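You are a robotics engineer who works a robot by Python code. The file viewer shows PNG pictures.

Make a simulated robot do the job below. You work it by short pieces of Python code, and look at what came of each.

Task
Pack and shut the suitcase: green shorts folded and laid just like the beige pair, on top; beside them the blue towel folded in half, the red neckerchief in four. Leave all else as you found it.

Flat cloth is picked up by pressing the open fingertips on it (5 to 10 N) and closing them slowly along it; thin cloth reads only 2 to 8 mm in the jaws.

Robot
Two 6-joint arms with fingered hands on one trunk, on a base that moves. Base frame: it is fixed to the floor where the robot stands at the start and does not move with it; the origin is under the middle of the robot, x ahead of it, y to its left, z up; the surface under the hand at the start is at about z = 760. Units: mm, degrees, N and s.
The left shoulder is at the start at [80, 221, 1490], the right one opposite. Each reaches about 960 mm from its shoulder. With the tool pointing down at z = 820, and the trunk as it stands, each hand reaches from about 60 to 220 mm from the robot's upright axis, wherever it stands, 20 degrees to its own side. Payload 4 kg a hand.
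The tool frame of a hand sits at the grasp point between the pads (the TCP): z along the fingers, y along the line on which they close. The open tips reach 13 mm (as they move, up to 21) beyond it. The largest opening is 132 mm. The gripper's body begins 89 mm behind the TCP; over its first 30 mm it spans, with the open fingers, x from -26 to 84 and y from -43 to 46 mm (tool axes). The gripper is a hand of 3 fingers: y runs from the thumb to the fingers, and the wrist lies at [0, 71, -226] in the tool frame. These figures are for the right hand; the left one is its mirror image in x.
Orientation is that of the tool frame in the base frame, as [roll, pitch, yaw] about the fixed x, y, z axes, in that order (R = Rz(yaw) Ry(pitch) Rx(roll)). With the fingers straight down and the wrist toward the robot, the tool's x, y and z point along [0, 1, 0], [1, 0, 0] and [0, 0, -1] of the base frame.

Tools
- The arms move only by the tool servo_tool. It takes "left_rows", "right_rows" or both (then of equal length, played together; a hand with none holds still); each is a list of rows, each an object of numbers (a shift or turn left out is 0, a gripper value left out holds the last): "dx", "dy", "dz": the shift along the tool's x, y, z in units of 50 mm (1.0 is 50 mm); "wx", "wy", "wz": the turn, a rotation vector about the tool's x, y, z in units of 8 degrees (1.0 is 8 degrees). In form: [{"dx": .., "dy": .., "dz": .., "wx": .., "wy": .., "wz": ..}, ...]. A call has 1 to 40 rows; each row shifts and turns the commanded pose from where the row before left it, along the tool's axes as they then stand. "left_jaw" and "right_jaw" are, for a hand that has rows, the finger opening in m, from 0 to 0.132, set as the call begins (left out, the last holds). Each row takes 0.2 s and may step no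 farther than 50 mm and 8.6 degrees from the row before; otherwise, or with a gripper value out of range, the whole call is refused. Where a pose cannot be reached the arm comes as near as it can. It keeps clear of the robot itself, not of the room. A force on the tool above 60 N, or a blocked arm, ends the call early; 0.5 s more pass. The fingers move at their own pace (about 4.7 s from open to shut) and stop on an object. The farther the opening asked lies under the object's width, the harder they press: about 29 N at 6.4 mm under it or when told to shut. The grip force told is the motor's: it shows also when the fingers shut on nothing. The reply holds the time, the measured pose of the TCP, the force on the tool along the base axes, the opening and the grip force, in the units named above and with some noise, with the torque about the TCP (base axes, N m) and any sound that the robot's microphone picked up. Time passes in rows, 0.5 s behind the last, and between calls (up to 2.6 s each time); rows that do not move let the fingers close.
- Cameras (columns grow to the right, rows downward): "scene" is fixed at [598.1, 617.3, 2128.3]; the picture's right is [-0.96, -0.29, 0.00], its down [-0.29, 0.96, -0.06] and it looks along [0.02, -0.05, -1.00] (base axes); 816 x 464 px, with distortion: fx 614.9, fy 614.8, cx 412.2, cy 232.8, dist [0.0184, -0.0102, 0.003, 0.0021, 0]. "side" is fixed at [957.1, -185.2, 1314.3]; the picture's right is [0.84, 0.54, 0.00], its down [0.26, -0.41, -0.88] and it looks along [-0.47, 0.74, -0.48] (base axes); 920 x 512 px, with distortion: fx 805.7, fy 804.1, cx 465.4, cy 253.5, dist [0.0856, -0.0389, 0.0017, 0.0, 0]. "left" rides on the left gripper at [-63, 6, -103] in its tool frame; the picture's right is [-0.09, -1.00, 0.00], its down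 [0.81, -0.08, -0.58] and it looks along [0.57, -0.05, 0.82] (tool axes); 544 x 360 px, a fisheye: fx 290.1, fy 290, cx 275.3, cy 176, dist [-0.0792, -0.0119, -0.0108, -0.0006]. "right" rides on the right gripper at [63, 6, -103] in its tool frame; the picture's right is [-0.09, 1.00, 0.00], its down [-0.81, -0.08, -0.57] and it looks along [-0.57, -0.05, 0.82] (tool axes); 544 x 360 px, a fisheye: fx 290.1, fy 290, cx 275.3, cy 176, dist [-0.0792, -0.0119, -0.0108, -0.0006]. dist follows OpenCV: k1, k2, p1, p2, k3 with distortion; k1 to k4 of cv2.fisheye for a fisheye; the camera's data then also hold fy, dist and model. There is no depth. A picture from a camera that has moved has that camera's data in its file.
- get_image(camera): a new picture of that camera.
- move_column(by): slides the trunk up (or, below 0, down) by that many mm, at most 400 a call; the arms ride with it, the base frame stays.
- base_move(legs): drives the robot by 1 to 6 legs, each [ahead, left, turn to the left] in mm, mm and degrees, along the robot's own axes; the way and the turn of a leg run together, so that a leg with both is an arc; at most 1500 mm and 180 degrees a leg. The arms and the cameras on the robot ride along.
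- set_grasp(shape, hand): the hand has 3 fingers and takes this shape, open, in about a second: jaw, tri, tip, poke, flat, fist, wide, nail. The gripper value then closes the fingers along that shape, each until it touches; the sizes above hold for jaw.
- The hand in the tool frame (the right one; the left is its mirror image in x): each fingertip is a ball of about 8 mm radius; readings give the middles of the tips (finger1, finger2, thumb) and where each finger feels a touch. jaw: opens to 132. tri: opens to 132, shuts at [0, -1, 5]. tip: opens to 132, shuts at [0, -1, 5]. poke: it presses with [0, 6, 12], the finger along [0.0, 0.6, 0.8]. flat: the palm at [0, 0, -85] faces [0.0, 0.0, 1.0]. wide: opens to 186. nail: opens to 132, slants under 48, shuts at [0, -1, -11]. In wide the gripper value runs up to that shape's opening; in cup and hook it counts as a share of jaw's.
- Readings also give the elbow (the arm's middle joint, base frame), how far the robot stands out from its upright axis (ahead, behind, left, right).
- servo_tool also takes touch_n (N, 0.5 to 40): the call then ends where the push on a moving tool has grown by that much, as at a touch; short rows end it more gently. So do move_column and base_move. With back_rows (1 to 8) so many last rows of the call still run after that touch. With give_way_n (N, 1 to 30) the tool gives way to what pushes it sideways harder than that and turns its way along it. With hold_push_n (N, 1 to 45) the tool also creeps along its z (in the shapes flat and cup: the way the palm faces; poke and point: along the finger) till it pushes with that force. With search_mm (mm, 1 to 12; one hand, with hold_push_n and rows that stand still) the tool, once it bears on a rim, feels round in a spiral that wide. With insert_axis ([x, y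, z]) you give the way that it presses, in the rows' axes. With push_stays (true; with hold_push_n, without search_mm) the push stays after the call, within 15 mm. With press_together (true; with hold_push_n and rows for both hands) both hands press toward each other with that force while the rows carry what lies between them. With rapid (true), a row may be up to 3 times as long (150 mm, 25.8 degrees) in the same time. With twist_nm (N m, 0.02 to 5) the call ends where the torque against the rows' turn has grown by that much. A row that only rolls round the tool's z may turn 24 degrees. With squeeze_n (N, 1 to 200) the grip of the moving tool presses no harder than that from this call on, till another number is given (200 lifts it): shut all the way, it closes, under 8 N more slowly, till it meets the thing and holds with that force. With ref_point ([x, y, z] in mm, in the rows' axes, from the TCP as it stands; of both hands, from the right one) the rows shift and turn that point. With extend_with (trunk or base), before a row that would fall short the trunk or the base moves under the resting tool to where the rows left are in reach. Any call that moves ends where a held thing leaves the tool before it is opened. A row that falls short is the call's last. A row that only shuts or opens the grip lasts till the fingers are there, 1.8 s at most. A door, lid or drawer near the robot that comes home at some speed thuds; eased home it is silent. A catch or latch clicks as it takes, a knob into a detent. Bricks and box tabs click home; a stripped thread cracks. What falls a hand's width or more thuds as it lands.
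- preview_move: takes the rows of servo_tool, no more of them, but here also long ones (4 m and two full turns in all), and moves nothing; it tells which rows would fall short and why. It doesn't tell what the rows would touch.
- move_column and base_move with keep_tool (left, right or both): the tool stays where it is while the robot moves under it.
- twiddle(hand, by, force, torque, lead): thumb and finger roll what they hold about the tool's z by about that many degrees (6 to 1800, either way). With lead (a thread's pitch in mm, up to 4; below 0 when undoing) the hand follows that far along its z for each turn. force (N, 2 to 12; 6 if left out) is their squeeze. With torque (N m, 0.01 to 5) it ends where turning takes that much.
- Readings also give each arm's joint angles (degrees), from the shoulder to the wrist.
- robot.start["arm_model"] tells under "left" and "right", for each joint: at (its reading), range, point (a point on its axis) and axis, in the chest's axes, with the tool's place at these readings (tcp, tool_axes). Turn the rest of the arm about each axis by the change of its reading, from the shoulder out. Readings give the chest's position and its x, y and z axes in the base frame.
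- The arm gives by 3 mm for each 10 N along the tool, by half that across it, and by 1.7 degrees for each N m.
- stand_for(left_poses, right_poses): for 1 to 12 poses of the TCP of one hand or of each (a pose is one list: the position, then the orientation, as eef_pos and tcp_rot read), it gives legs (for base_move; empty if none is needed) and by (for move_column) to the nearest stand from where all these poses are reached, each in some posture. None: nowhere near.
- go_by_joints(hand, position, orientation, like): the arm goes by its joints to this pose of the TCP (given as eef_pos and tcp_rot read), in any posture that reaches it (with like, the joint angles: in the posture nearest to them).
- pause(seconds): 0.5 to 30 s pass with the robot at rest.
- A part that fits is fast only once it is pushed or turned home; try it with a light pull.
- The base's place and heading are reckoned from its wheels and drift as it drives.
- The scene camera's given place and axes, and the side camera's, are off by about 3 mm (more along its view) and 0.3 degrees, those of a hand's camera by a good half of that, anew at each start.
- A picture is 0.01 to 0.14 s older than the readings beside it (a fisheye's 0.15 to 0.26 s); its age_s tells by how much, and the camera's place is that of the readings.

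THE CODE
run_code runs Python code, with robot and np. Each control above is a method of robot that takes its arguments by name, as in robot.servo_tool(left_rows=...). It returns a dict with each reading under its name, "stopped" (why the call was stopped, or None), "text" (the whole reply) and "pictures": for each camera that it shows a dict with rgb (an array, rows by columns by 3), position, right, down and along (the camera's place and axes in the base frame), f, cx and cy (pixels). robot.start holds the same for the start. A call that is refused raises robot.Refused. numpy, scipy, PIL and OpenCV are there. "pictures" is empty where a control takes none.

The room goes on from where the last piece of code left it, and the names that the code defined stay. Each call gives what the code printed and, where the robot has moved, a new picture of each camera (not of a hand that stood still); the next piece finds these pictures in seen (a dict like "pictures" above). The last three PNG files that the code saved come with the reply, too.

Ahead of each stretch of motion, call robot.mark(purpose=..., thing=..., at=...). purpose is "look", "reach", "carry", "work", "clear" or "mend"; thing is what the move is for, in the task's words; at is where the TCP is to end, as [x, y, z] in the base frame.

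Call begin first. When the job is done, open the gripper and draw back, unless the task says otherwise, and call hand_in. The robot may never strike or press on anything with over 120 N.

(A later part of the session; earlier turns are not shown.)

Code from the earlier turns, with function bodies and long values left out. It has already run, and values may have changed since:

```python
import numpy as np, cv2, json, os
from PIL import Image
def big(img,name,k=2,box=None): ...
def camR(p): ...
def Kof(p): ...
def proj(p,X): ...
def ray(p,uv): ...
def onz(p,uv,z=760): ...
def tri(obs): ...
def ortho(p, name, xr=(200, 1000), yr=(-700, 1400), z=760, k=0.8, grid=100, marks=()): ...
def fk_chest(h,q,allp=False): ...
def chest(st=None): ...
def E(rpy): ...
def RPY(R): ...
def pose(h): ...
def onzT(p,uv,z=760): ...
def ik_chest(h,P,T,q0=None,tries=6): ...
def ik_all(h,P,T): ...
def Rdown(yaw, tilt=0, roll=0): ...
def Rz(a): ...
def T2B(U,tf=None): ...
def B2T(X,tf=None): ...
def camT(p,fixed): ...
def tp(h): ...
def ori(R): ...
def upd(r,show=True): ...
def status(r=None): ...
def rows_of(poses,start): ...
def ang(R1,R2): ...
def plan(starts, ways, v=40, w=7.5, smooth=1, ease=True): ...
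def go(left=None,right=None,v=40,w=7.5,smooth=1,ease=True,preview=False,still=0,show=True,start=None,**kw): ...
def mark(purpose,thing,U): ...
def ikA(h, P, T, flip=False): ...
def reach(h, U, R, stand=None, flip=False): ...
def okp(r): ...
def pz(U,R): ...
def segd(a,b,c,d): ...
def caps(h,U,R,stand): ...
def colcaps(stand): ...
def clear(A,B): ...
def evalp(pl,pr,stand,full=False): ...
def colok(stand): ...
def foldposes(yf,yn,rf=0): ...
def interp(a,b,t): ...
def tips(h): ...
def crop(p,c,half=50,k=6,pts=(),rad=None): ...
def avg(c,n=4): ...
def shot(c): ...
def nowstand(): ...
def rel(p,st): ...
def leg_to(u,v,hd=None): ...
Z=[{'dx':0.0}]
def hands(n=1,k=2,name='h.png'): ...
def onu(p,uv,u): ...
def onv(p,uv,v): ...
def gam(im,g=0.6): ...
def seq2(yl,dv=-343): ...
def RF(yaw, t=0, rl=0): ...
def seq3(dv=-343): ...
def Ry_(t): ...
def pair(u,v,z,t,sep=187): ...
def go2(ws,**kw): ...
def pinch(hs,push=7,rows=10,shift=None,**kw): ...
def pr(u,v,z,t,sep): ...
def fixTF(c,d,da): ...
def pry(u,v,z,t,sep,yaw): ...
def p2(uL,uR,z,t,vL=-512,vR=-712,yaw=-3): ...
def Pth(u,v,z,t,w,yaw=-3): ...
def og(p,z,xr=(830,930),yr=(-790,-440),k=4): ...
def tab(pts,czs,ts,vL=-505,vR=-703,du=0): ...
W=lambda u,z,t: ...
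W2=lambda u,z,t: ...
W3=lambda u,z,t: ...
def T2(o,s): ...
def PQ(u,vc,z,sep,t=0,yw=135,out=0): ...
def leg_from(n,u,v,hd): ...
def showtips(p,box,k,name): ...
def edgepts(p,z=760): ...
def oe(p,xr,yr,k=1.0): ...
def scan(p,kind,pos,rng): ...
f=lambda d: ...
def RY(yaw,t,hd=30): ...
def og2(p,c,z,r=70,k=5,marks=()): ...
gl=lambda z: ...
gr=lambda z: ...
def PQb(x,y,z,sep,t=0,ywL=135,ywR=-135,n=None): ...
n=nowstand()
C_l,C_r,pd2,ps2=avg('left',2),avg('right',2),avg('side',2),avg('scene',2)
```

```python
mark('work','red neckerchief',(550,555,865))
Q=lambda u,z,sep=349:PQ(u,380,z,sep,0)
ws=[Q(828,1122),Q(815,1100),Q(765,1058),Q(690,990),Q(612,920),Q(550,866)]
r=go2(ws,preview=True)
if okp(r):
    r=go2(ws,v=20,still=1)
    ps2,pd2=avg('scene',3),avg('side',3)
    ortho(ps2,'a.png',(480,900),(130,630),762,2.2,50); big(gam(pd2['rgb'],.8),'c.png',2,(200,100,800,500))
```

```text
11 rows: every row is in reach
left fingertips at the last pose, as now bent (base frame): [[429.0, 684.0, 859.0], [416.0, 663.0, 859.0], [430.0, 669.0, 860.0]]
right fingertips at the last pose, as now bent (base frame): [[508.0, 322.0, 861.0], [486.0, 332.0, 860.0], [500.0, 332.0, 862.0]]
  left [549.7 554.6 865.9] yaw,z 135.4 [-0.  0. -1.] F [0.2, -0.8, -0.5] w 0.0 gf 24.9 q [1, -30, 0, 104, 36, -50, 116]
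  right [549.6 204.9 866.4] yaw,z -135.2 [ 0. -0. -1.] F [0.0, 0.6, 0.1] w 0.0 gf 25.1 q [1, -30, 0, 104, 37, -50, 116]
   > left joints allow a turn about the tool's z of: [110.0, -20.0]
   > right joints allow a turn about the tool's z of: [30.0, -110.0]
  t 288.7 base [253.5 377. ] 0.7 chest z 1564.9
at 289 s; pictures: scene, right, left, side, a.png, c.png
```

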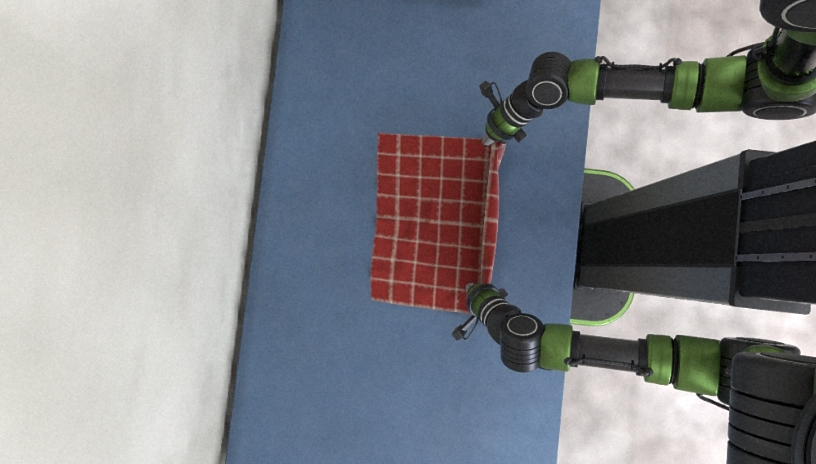

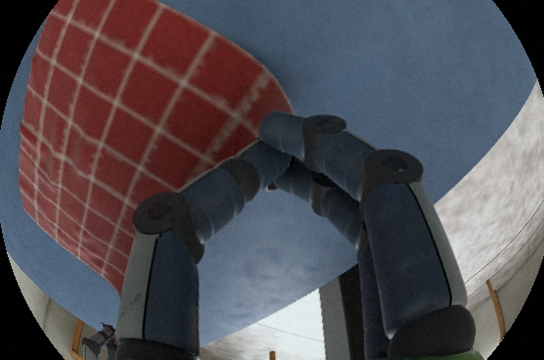

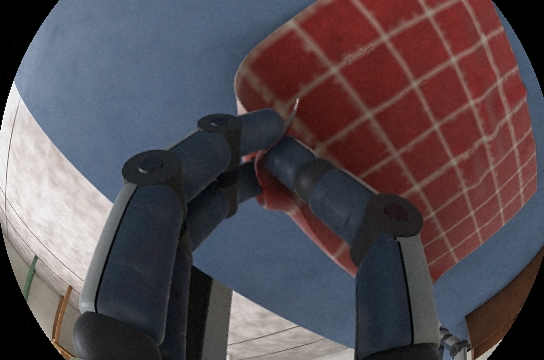

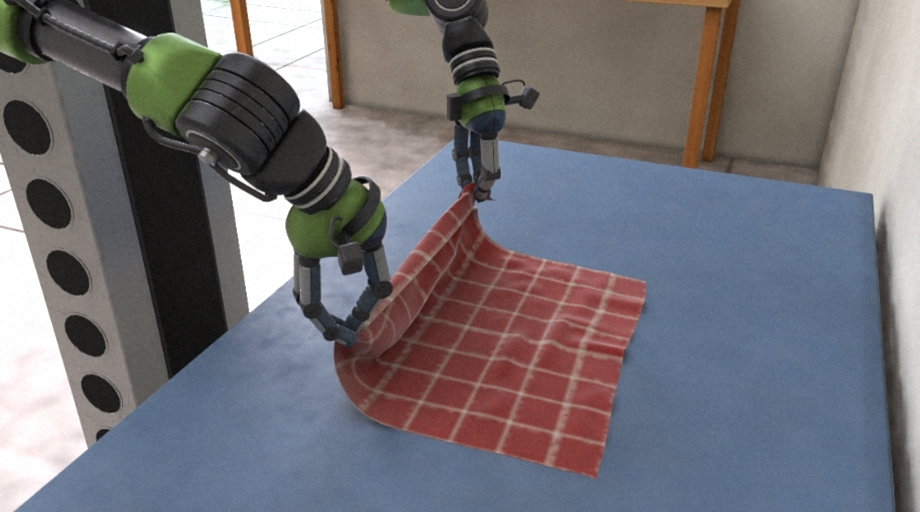

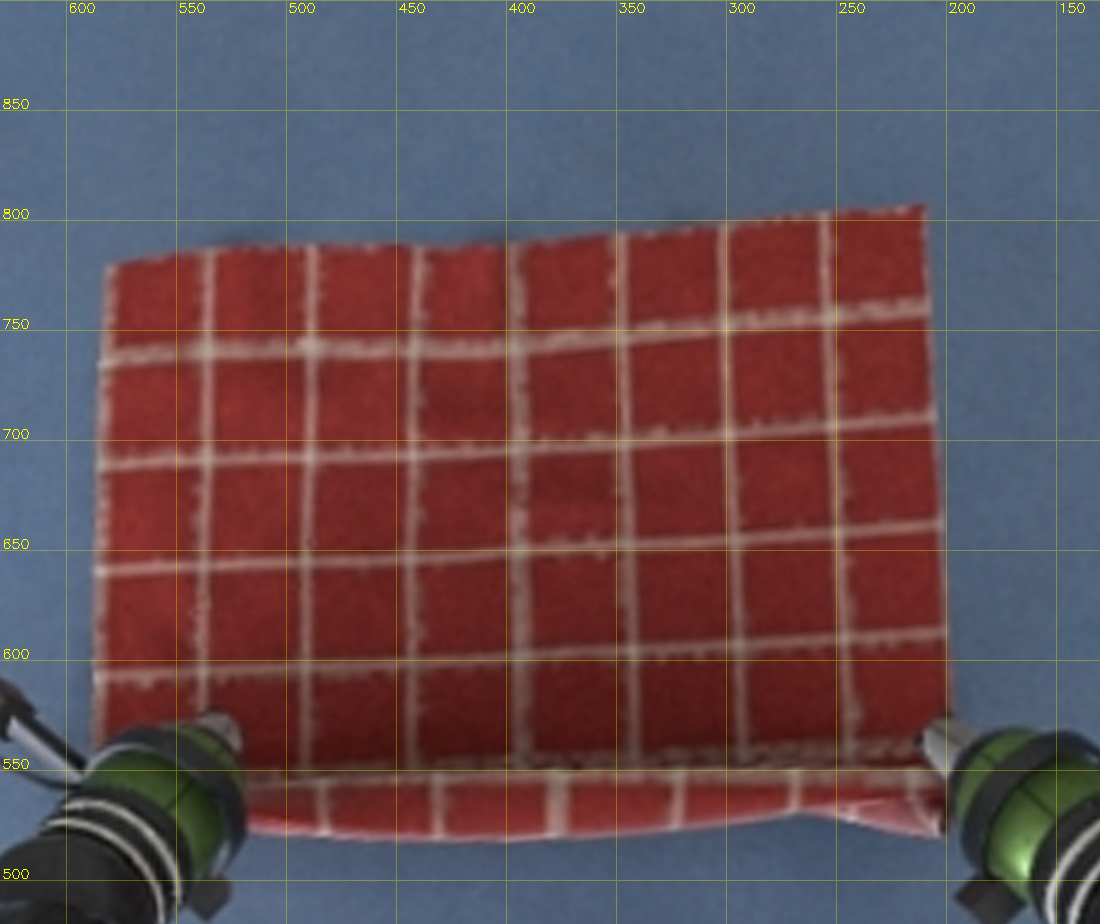

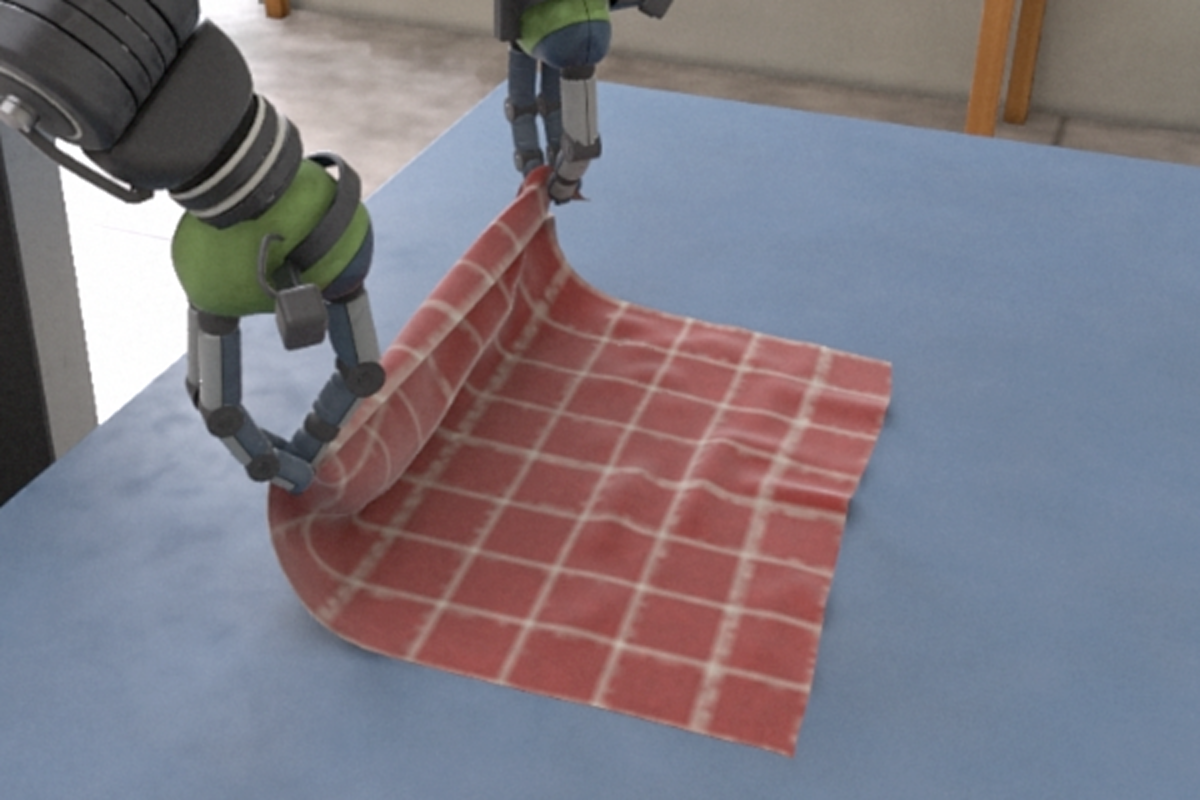

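```python
C_l,C_r=avg('left',3),avg('right',3)
def reg(pa,pb,xr,yr,z=762):
    A=ortho(pa,None,xr,yr,z,1.0,0).astype(np.float32)[...,1]; B=ortho(pb,None,(xr[0]-20,xr[1]+20),(yr[0]-20,yr[1]+20),z,1.0,0).astype(np.float32)[...,1]
    hp=lambda I:cv2.GaussianBlur(I,(0,0),1.5)-cv2.GaussianBlur(I,(0,0),10)
    m=cv2.matchTemplate(hp(B),hp(A),cv2.TM_CCOEFF_NORMED); i,j=np.unravel_index(m.argmax(),m.shape)
    return (20-i,20-j),round(float(m.max()),2)
print(reg(ps2,C_l,(600,680),(430,520)),reg(ps2,C_r,(590,680),(230,330)))
Image.fromarray(np.hstack([og(C_l,762,(500,850),(330,630),2),og(C_r,762,(500,850),(150,450),2)])).save('a.png')
```

```text
((np.int64(-2), np.int64(-1)), 0.97) ((np.int64(-2), np.int64(0)), 0.97)
at 289 s; pictures: a.png
```

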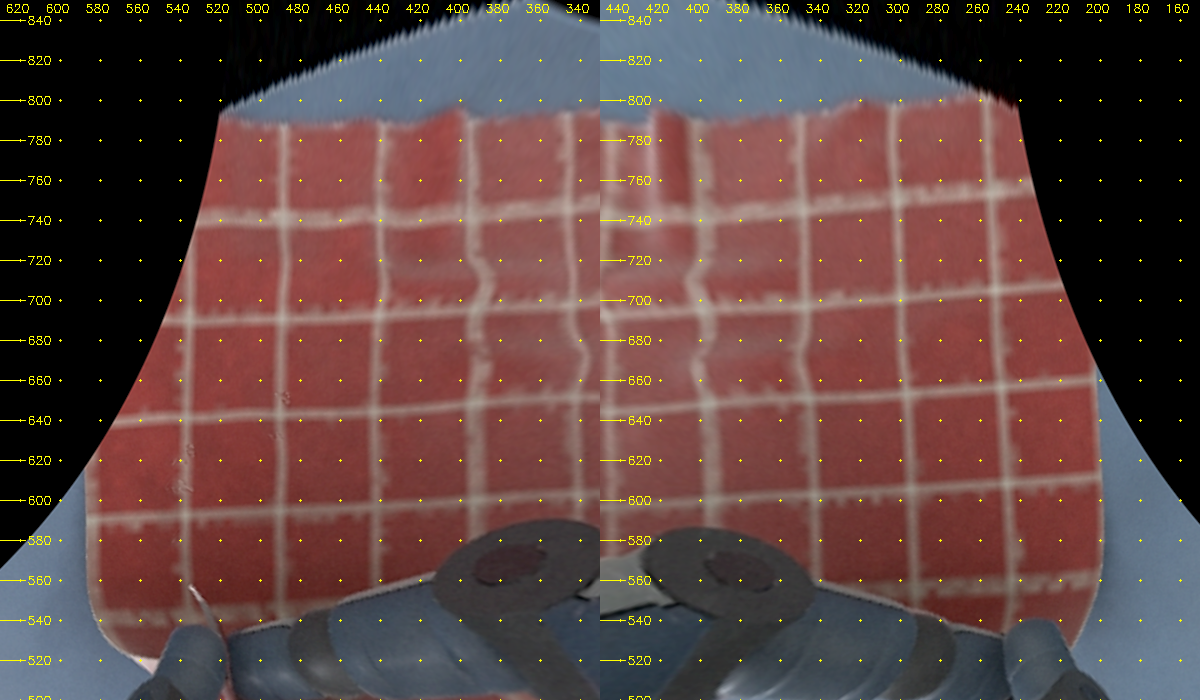

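```python
def QF(u,z,f,sep=349):
    a=np.radians(4.4*f); c=np.array([u,380+12.5*f,z]); e=np.array([-np.sin(a),np.cos(a),0])*sep/2
    return (c+e,Rdown(135+4*f)),(c-e,Rdown(-135+4*f))
mark('work','red neckerchief',(762,567,783))
ws=[QF(598,892,0.35),QF(658,895,0.7),QF(712,870,1),QF(750,835,1),QF(770,803,1),QF(776,784,1)]
r=go2(ws,preview=True)
if okp(r):
    r=go2(ws,v=[20,20,20,16,12,8],still=1)
    ps2,pd2=avg('scene',3),avg('side',3)
    ortho(ps2,'a.png',(520,900),(130,630),762,2.2,50); big(gam(pd2['rgb'],.8),'c.png',2.5,(330,150,800,500)); hands(2,2,'b.png')
```

```text
9 rows: every row is in reach
left fingertips at the last pose, as now bent (base frame): [[634.0, 739.0, 778.0], [623.0, 718.0, 778.0], [636.0, 724.0, 779.0]]
right fingertips at the last pose, as now bent (base frame): [[740.0, 386.0, 778.0], [718.0, 395.0, 777.0], [732.0, 396.0, 779.0]]
  left [763.5 565.3 783.3] yaw,z 139.0 [ 0. -0. -1.] F [1.2, -0.2, 0.1] w 0.0 gf 25.1 q [2, 8, 0, 56, 43, -40, 109]
  right [790.2 218.3 782.3] yaw,z -131.1 [-0. -0. -1.] F [-0.2, 0.3, 0.0] w 0.0 gf 25.1 q [-1, 14, 0, 47, 46, -41, 102]
   > left joints allow a turn about the tool's z of: [70.0, -30.0]
   > right joints allow a turn about the tool's z of: [30.0, -40.0]
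  t 294.0 base [253.5 377. ] 0.7 chest z 1564.9
at 294 s; pictures: scene, right, left, side, a.png, c.png, b.png
```

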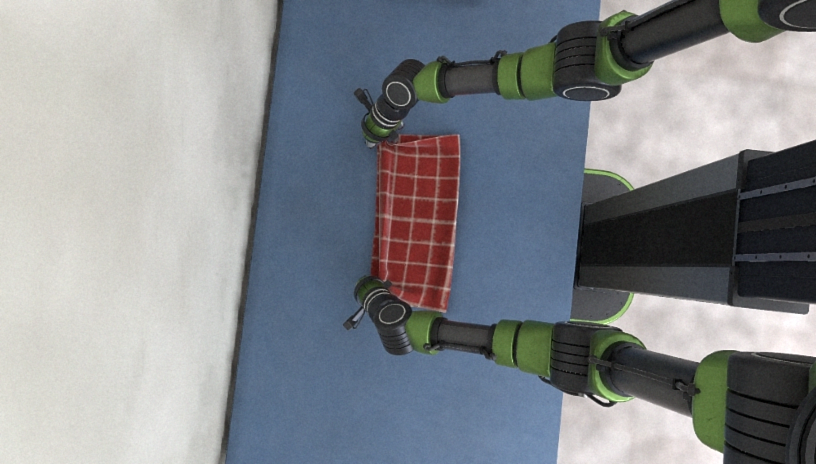

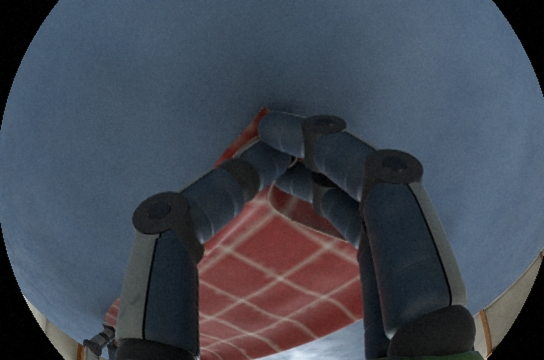

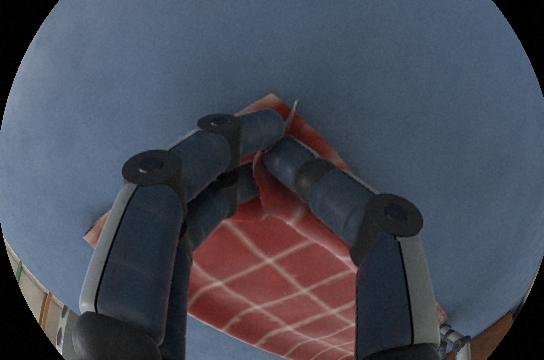

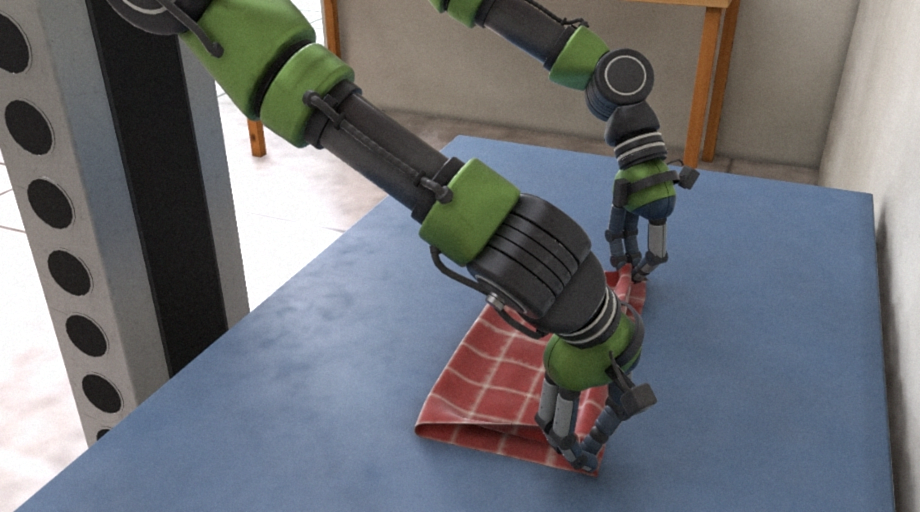

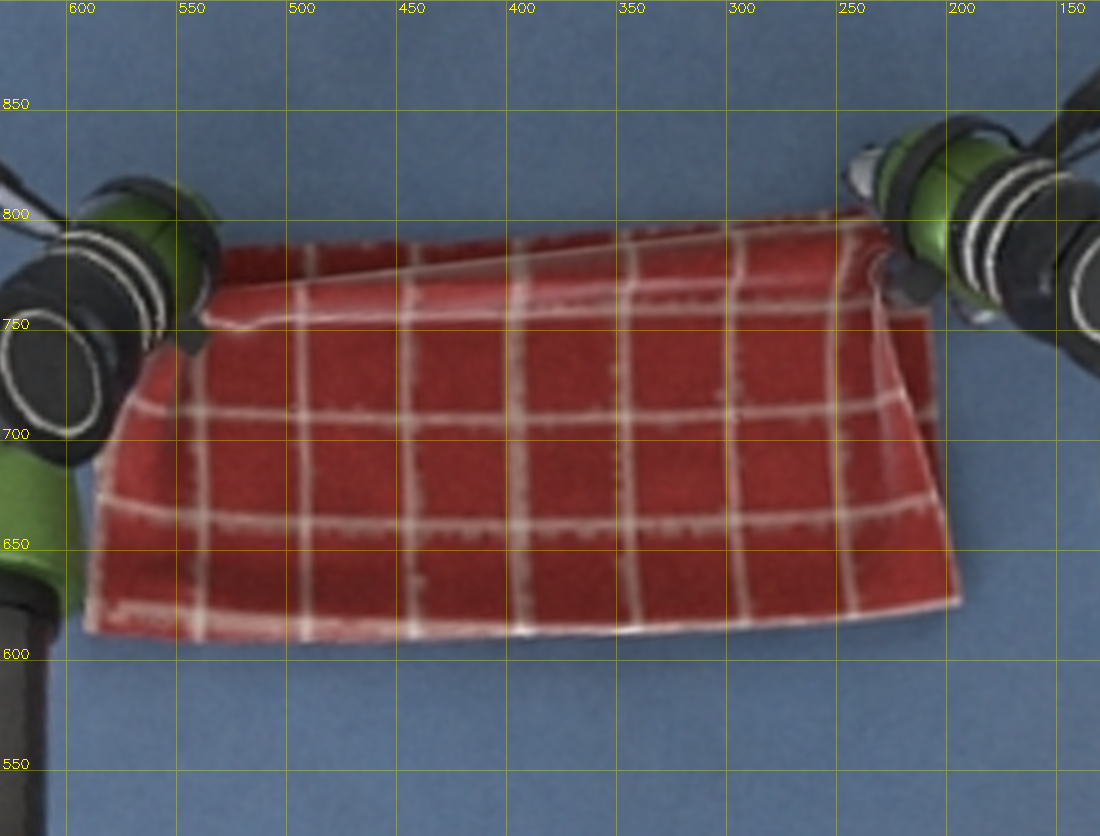

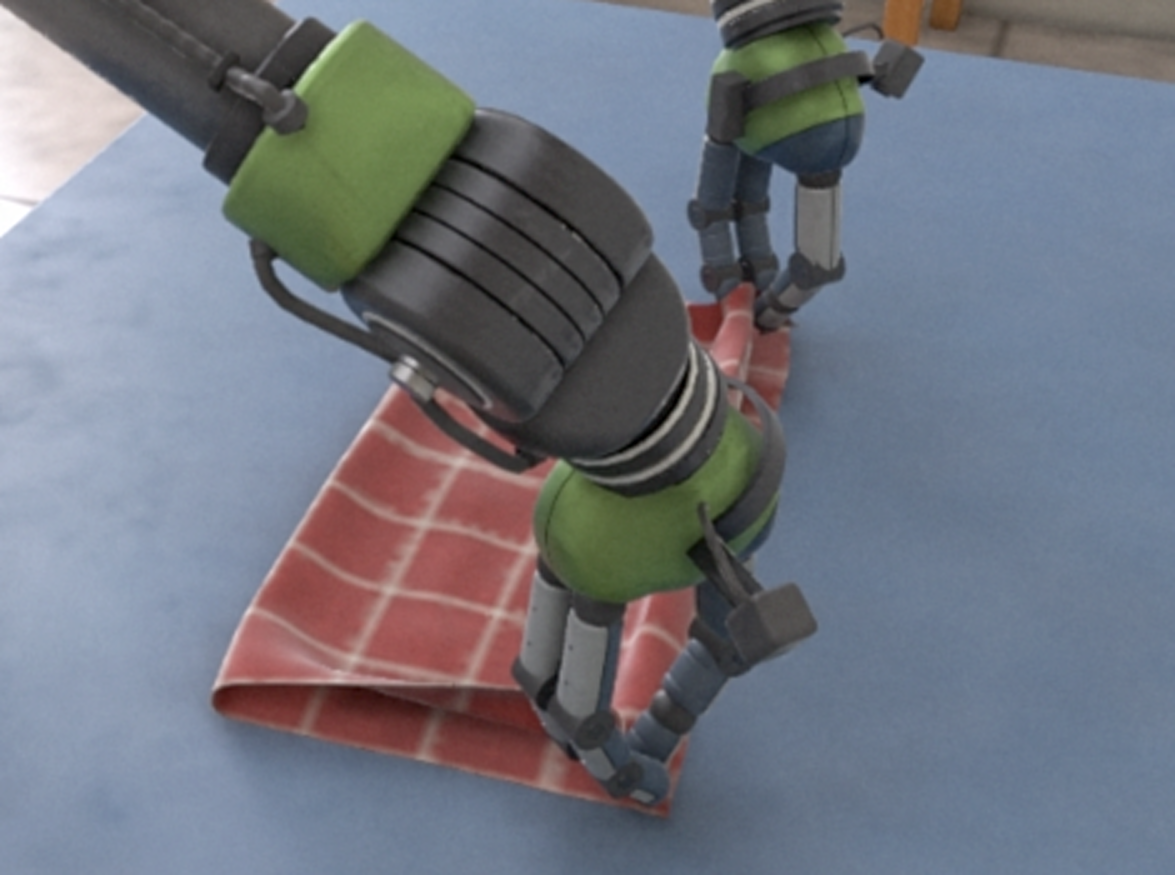

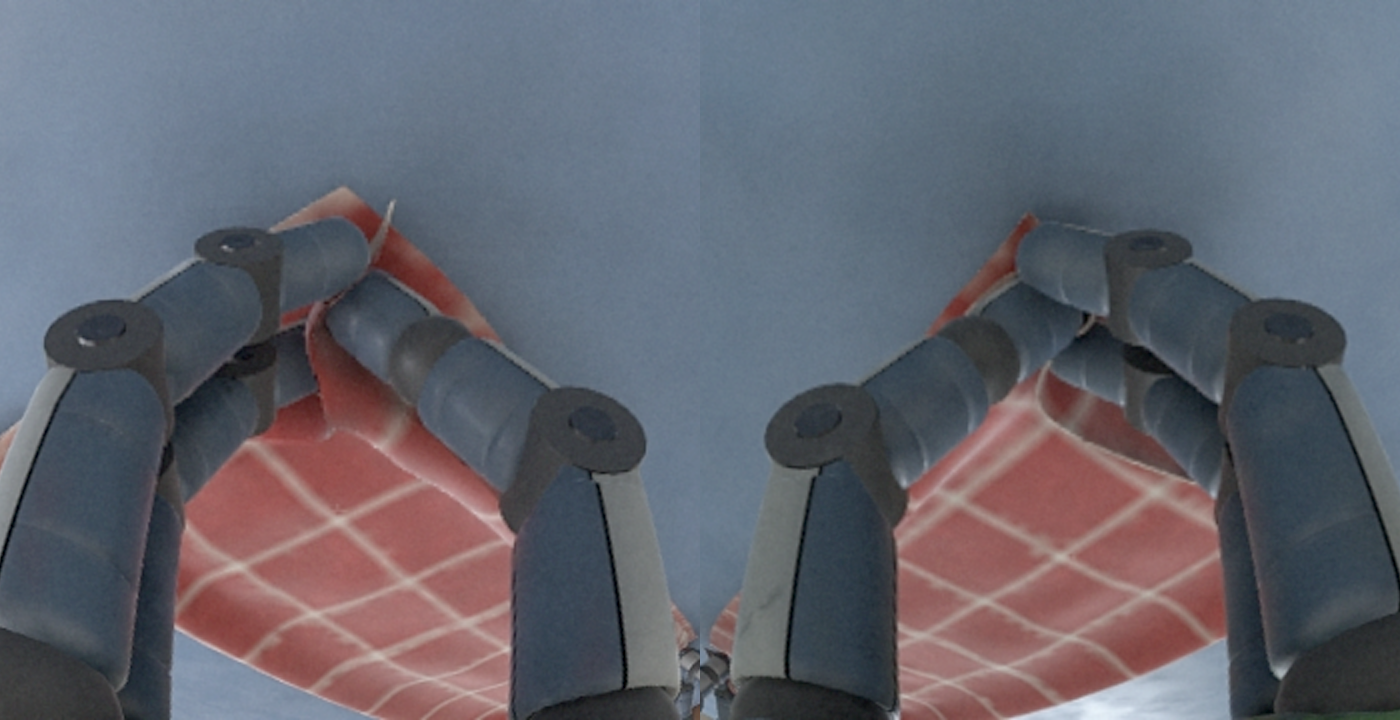

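```python
mark('clear','red neckerchief',(700,640,930))
r=go2([QF(776,782,1)],left_jaw=0.04,right_jaw=0.04,still=7,show=False)
r=go(left=[((764,567,830),Rdown(139)),((720,650,930),Rdown(130))],right=[((791,218,830),Rdown(-131)),((740,240,900),Rdown(-105))],v=25,right_jaw=0.05)
ps2,pd2=avg('scene',3),avg('side',3)
ortho(ps2,'a.png',(520,900),(130,630),765,2.2,50); big(gam(pd2['rgb'],.8),'c.png',2.5,(330,150,800,500))
```

```text
left [720.2 650.4 929.8] yaw,z 129.9 [ 0. -0. -1.] F [0.2, -1.0, 0.5] w 41.3 gf 0.1 q [17, -4, 0, 95, 38, -76, 108]
  right [740.5 239.7 899.9] yaw,z -104.9 [-0.  0. -1.] F [0.3, 0.3, -0.5] w 50.0 gf 0.0 q [-2, 1, 0, 84, 40, -76, 100]
   > left joints allow a turn about the tool's z of: [60.0, -50.0]
   > right joints allow a turn about the tool's z of: [50.0, -80.0]
  t 298.1 base [253.5 377. ] 0.7 chest z 1564.9
at 298 s; pictures: scene, right, left, side, a.png, c.png
```

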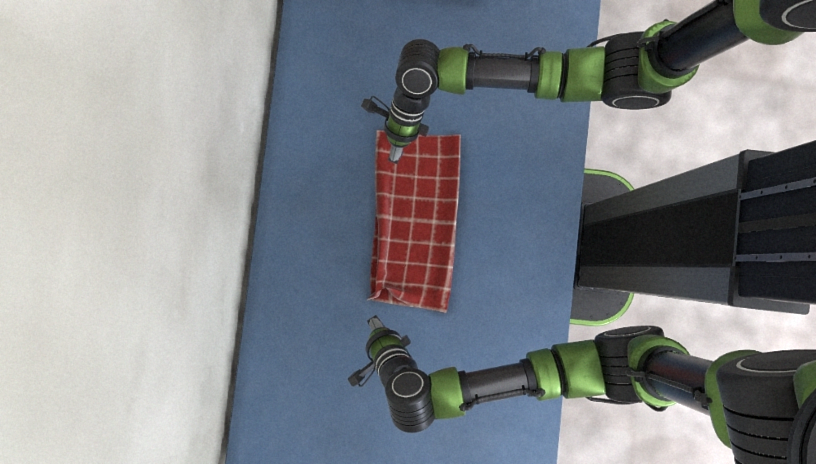

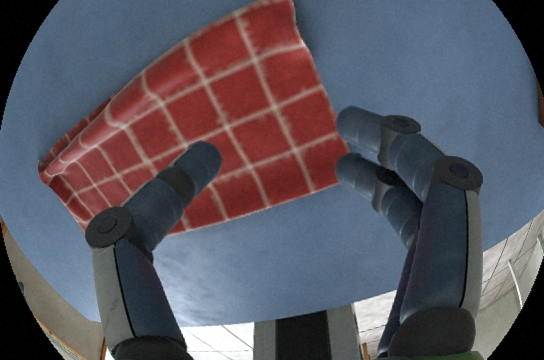

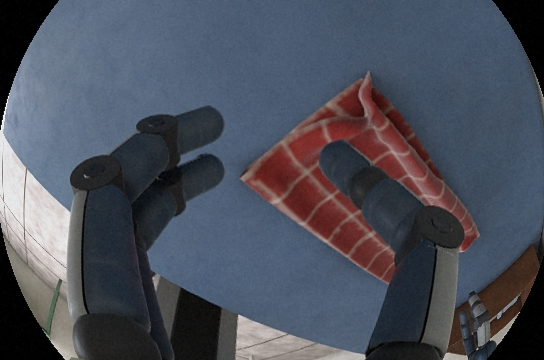

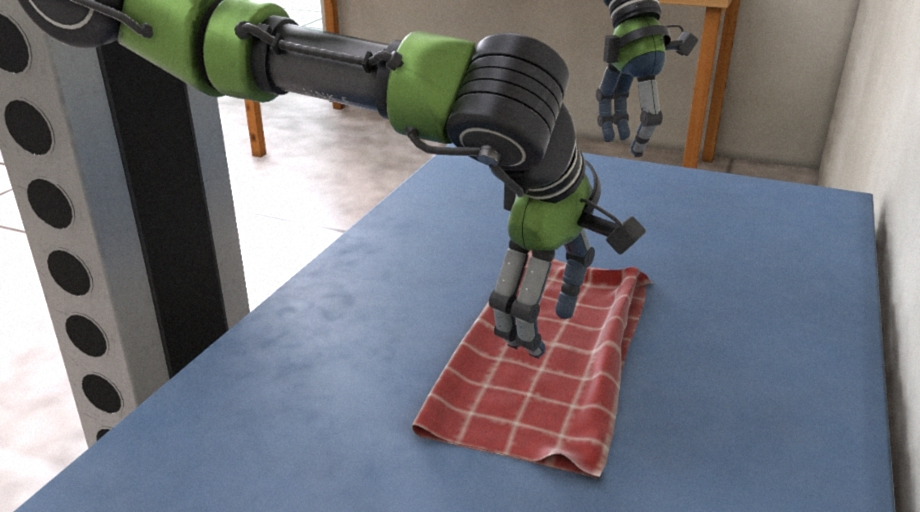

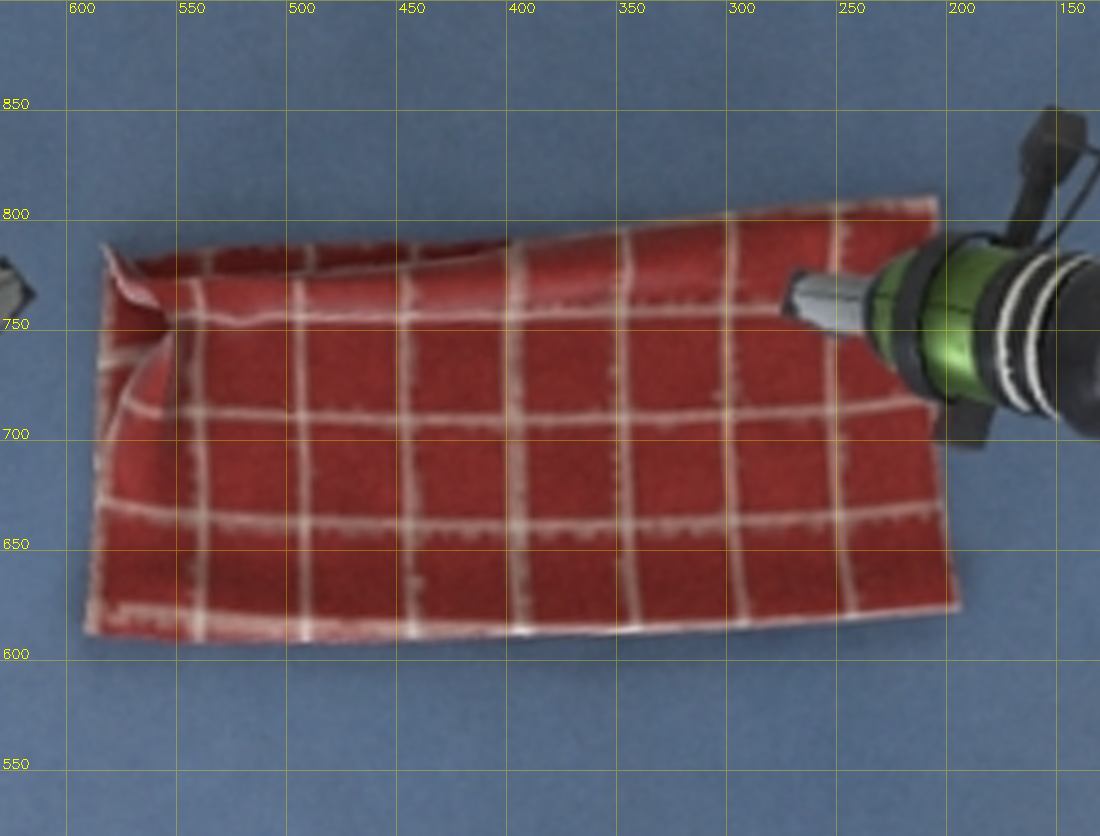

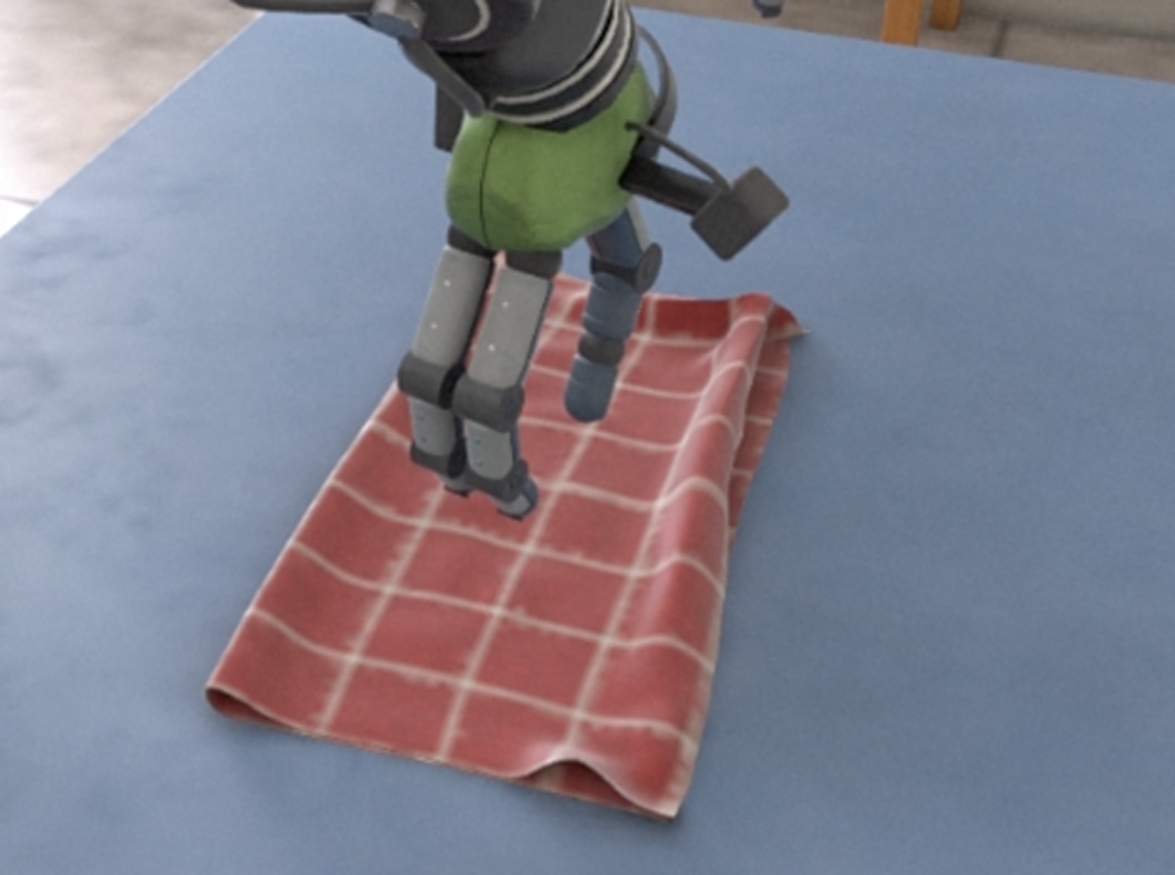

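```python
mark('reach','red neckerchief',(702,394,778))
g=lambda z:((702,393.5,z),Rdown(-89.5))
r=go(right=[((712,360,850),Rdown(-92)),g(800),g(785)],preview=True)
if okp(r):
    r=go(right=[((712,360,850),Rdown(-92)),g(800),g(785)],v=[30,25,12],right_jaw=0.048,show=False)
    r=go(right=[g(774)],v=4,touch_n=4)
    upd(robot.servo_tool(right_rows=Z*4,hold_push_n=7))
    print(tips('right').round())
    big(gam(avg('right',2)['rgb'],.8),'a.png',2)
```

```text
7 rows: every row is in reach
right fingertips at the last pose, as now bent (base frame): [[627.0, 516.0, 780.0], [604.0, 511.0, 780.0], [601.0, 579.0, 780.0]]
  left [720.3 650.6 929.7] yaw,z 129.9 [ 0. -0. -1.] F [0.1, -1.0, 0.1] w 41.3 gf 0.2 q [17, -4, 0, 95, 38, -76, 108]
  right [702.5 393.9 775.5] yaw,z -89.8 [ 0. -0. -1.] F [0.2, -0.1, 2.3] w 48.3 gf 0.0 q [-24, 14, 0, 45, 48, -52, 86]
   > right joints allow a turn about the tool's z of: [40.0, -30.0]
  t 302.0 base [253.5 377. ] 0.7 chest z 1565.0
  left [720.2 650.6 929.7] yaw,z 129.9 [ 0. -0. -1.] F [0.1, -0.9, 0.4] w 41.3 gf 0.1 q [17, -4, 0, 94, 38, -76, 108]
  right [702.8 394.  775.7] yaw,z -89.8 [ 0. -0. -1.] F [-0.9, 0.0, 6.8] w 47.6 gf 0.0 q [-24, 14, 0, 45, 48, -52, 86]
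   > right joints allow a turn about the tool's z of: [40.0, -30.0]
  t 303.5 base [253.5 377. ] 0.7 chest z 1564.9
[[715. 361. 771.]
 [691. 362. 771.]
 [702. 427. 772.]]
at 303 s; pictures: scene, right, side, a.png
```

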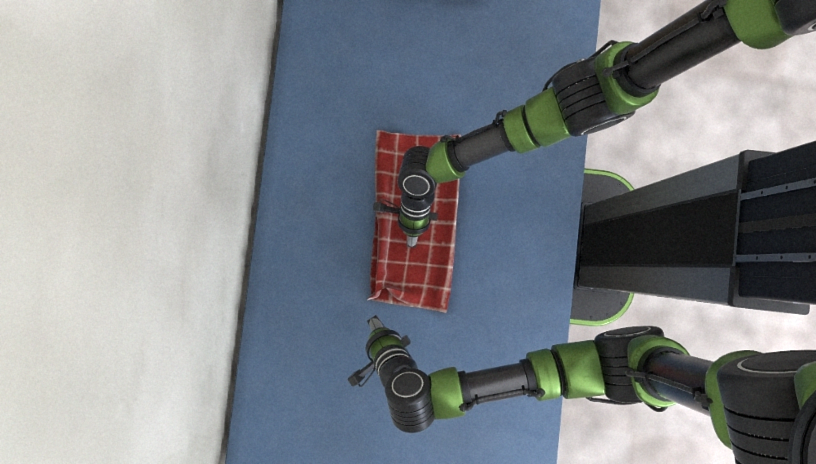

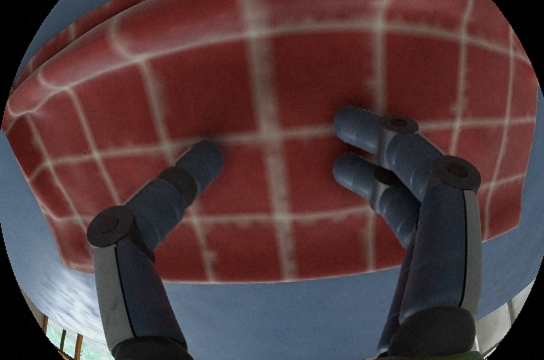

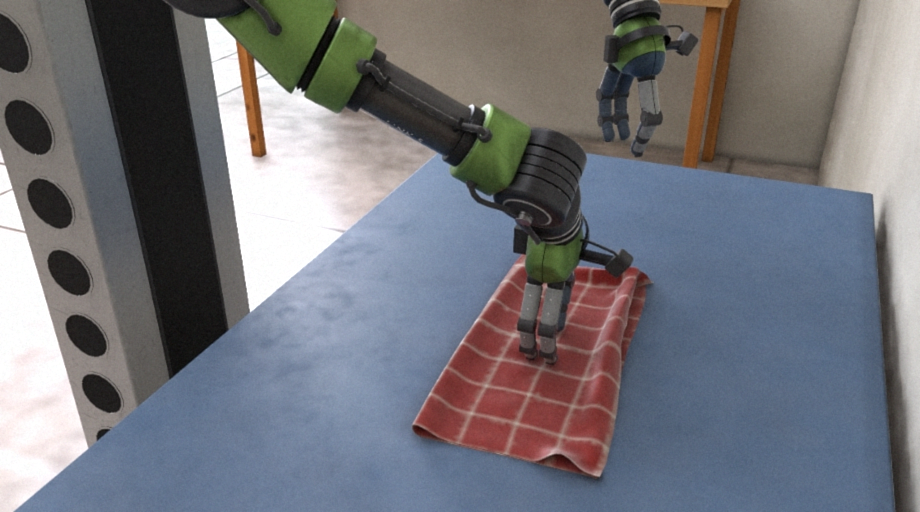

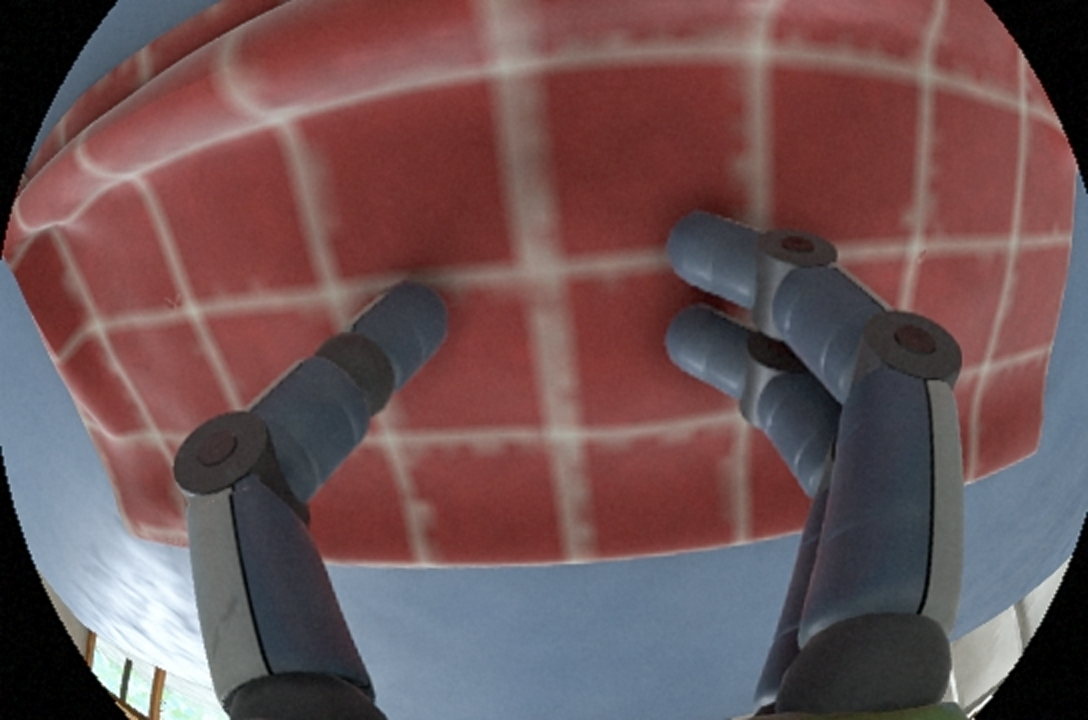

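```python
mark('work','red neckerchief',(702,394,1000))
upd(robot.servo_tool(right_rows=Z*11,hold_push_n=7,right_jaw=0.0,squeeze_n=25))
big(gam(avg('right',2)['rgb'],.8),'a.png',2)
r=go(right=[g(850)],v=15)
big(gam(avg('side',2)['rgb'],.8),'b.png',2.5,(330,150,800,500)); big(gam(avg('left',2)['rgb'],.8),'c.png',2)
```

```text
left [720.2 650.6 929.8] yaw,z 129.9 [ 0. -0. -1.] F [0.3, -0.7, 0.3] w 41.3 gf 0.1 q [17, -4, 0, 94, 38, -76, 108]
  right [703.2 394.1 775.1] yaw,z -89.8 [ 0.  0. -1.] F [-0.7, 0.8, 6.7] w 2.8 gf 24.8 q [-24, 14, 0, 45, 48, -52, 85]
   > right joints allow a turn about the tool's z of: [40.0, -30.0]
  t 308.4 base [253.5 377. ] 0.7 chest z 1564.9
  left [720.4 650.6 929.7] yaw,z 129.9 [-0. -0. -1.] F [0.1, -1.1, 0.2] w 41.3 gf 0.0 q [17, -4, 0, 95, 38, -76, 108]
  right [701.2 392.7 846.9] yaw,z -89.2 [-0. -0. -1.] F [-0.4, 0.0, -0.6] w 1.4 gf 24.8 q [-24, 6, 0, 69, 41, -64, 99]
   > right joints allow a turn about the tool's z of: [50.0, -290.0]
  t 310.2 base [253.5 377. ] 0.7 chest z 1564.9
at 310 s; pictures: scene, right, side, a.png, b.png, c.png
```

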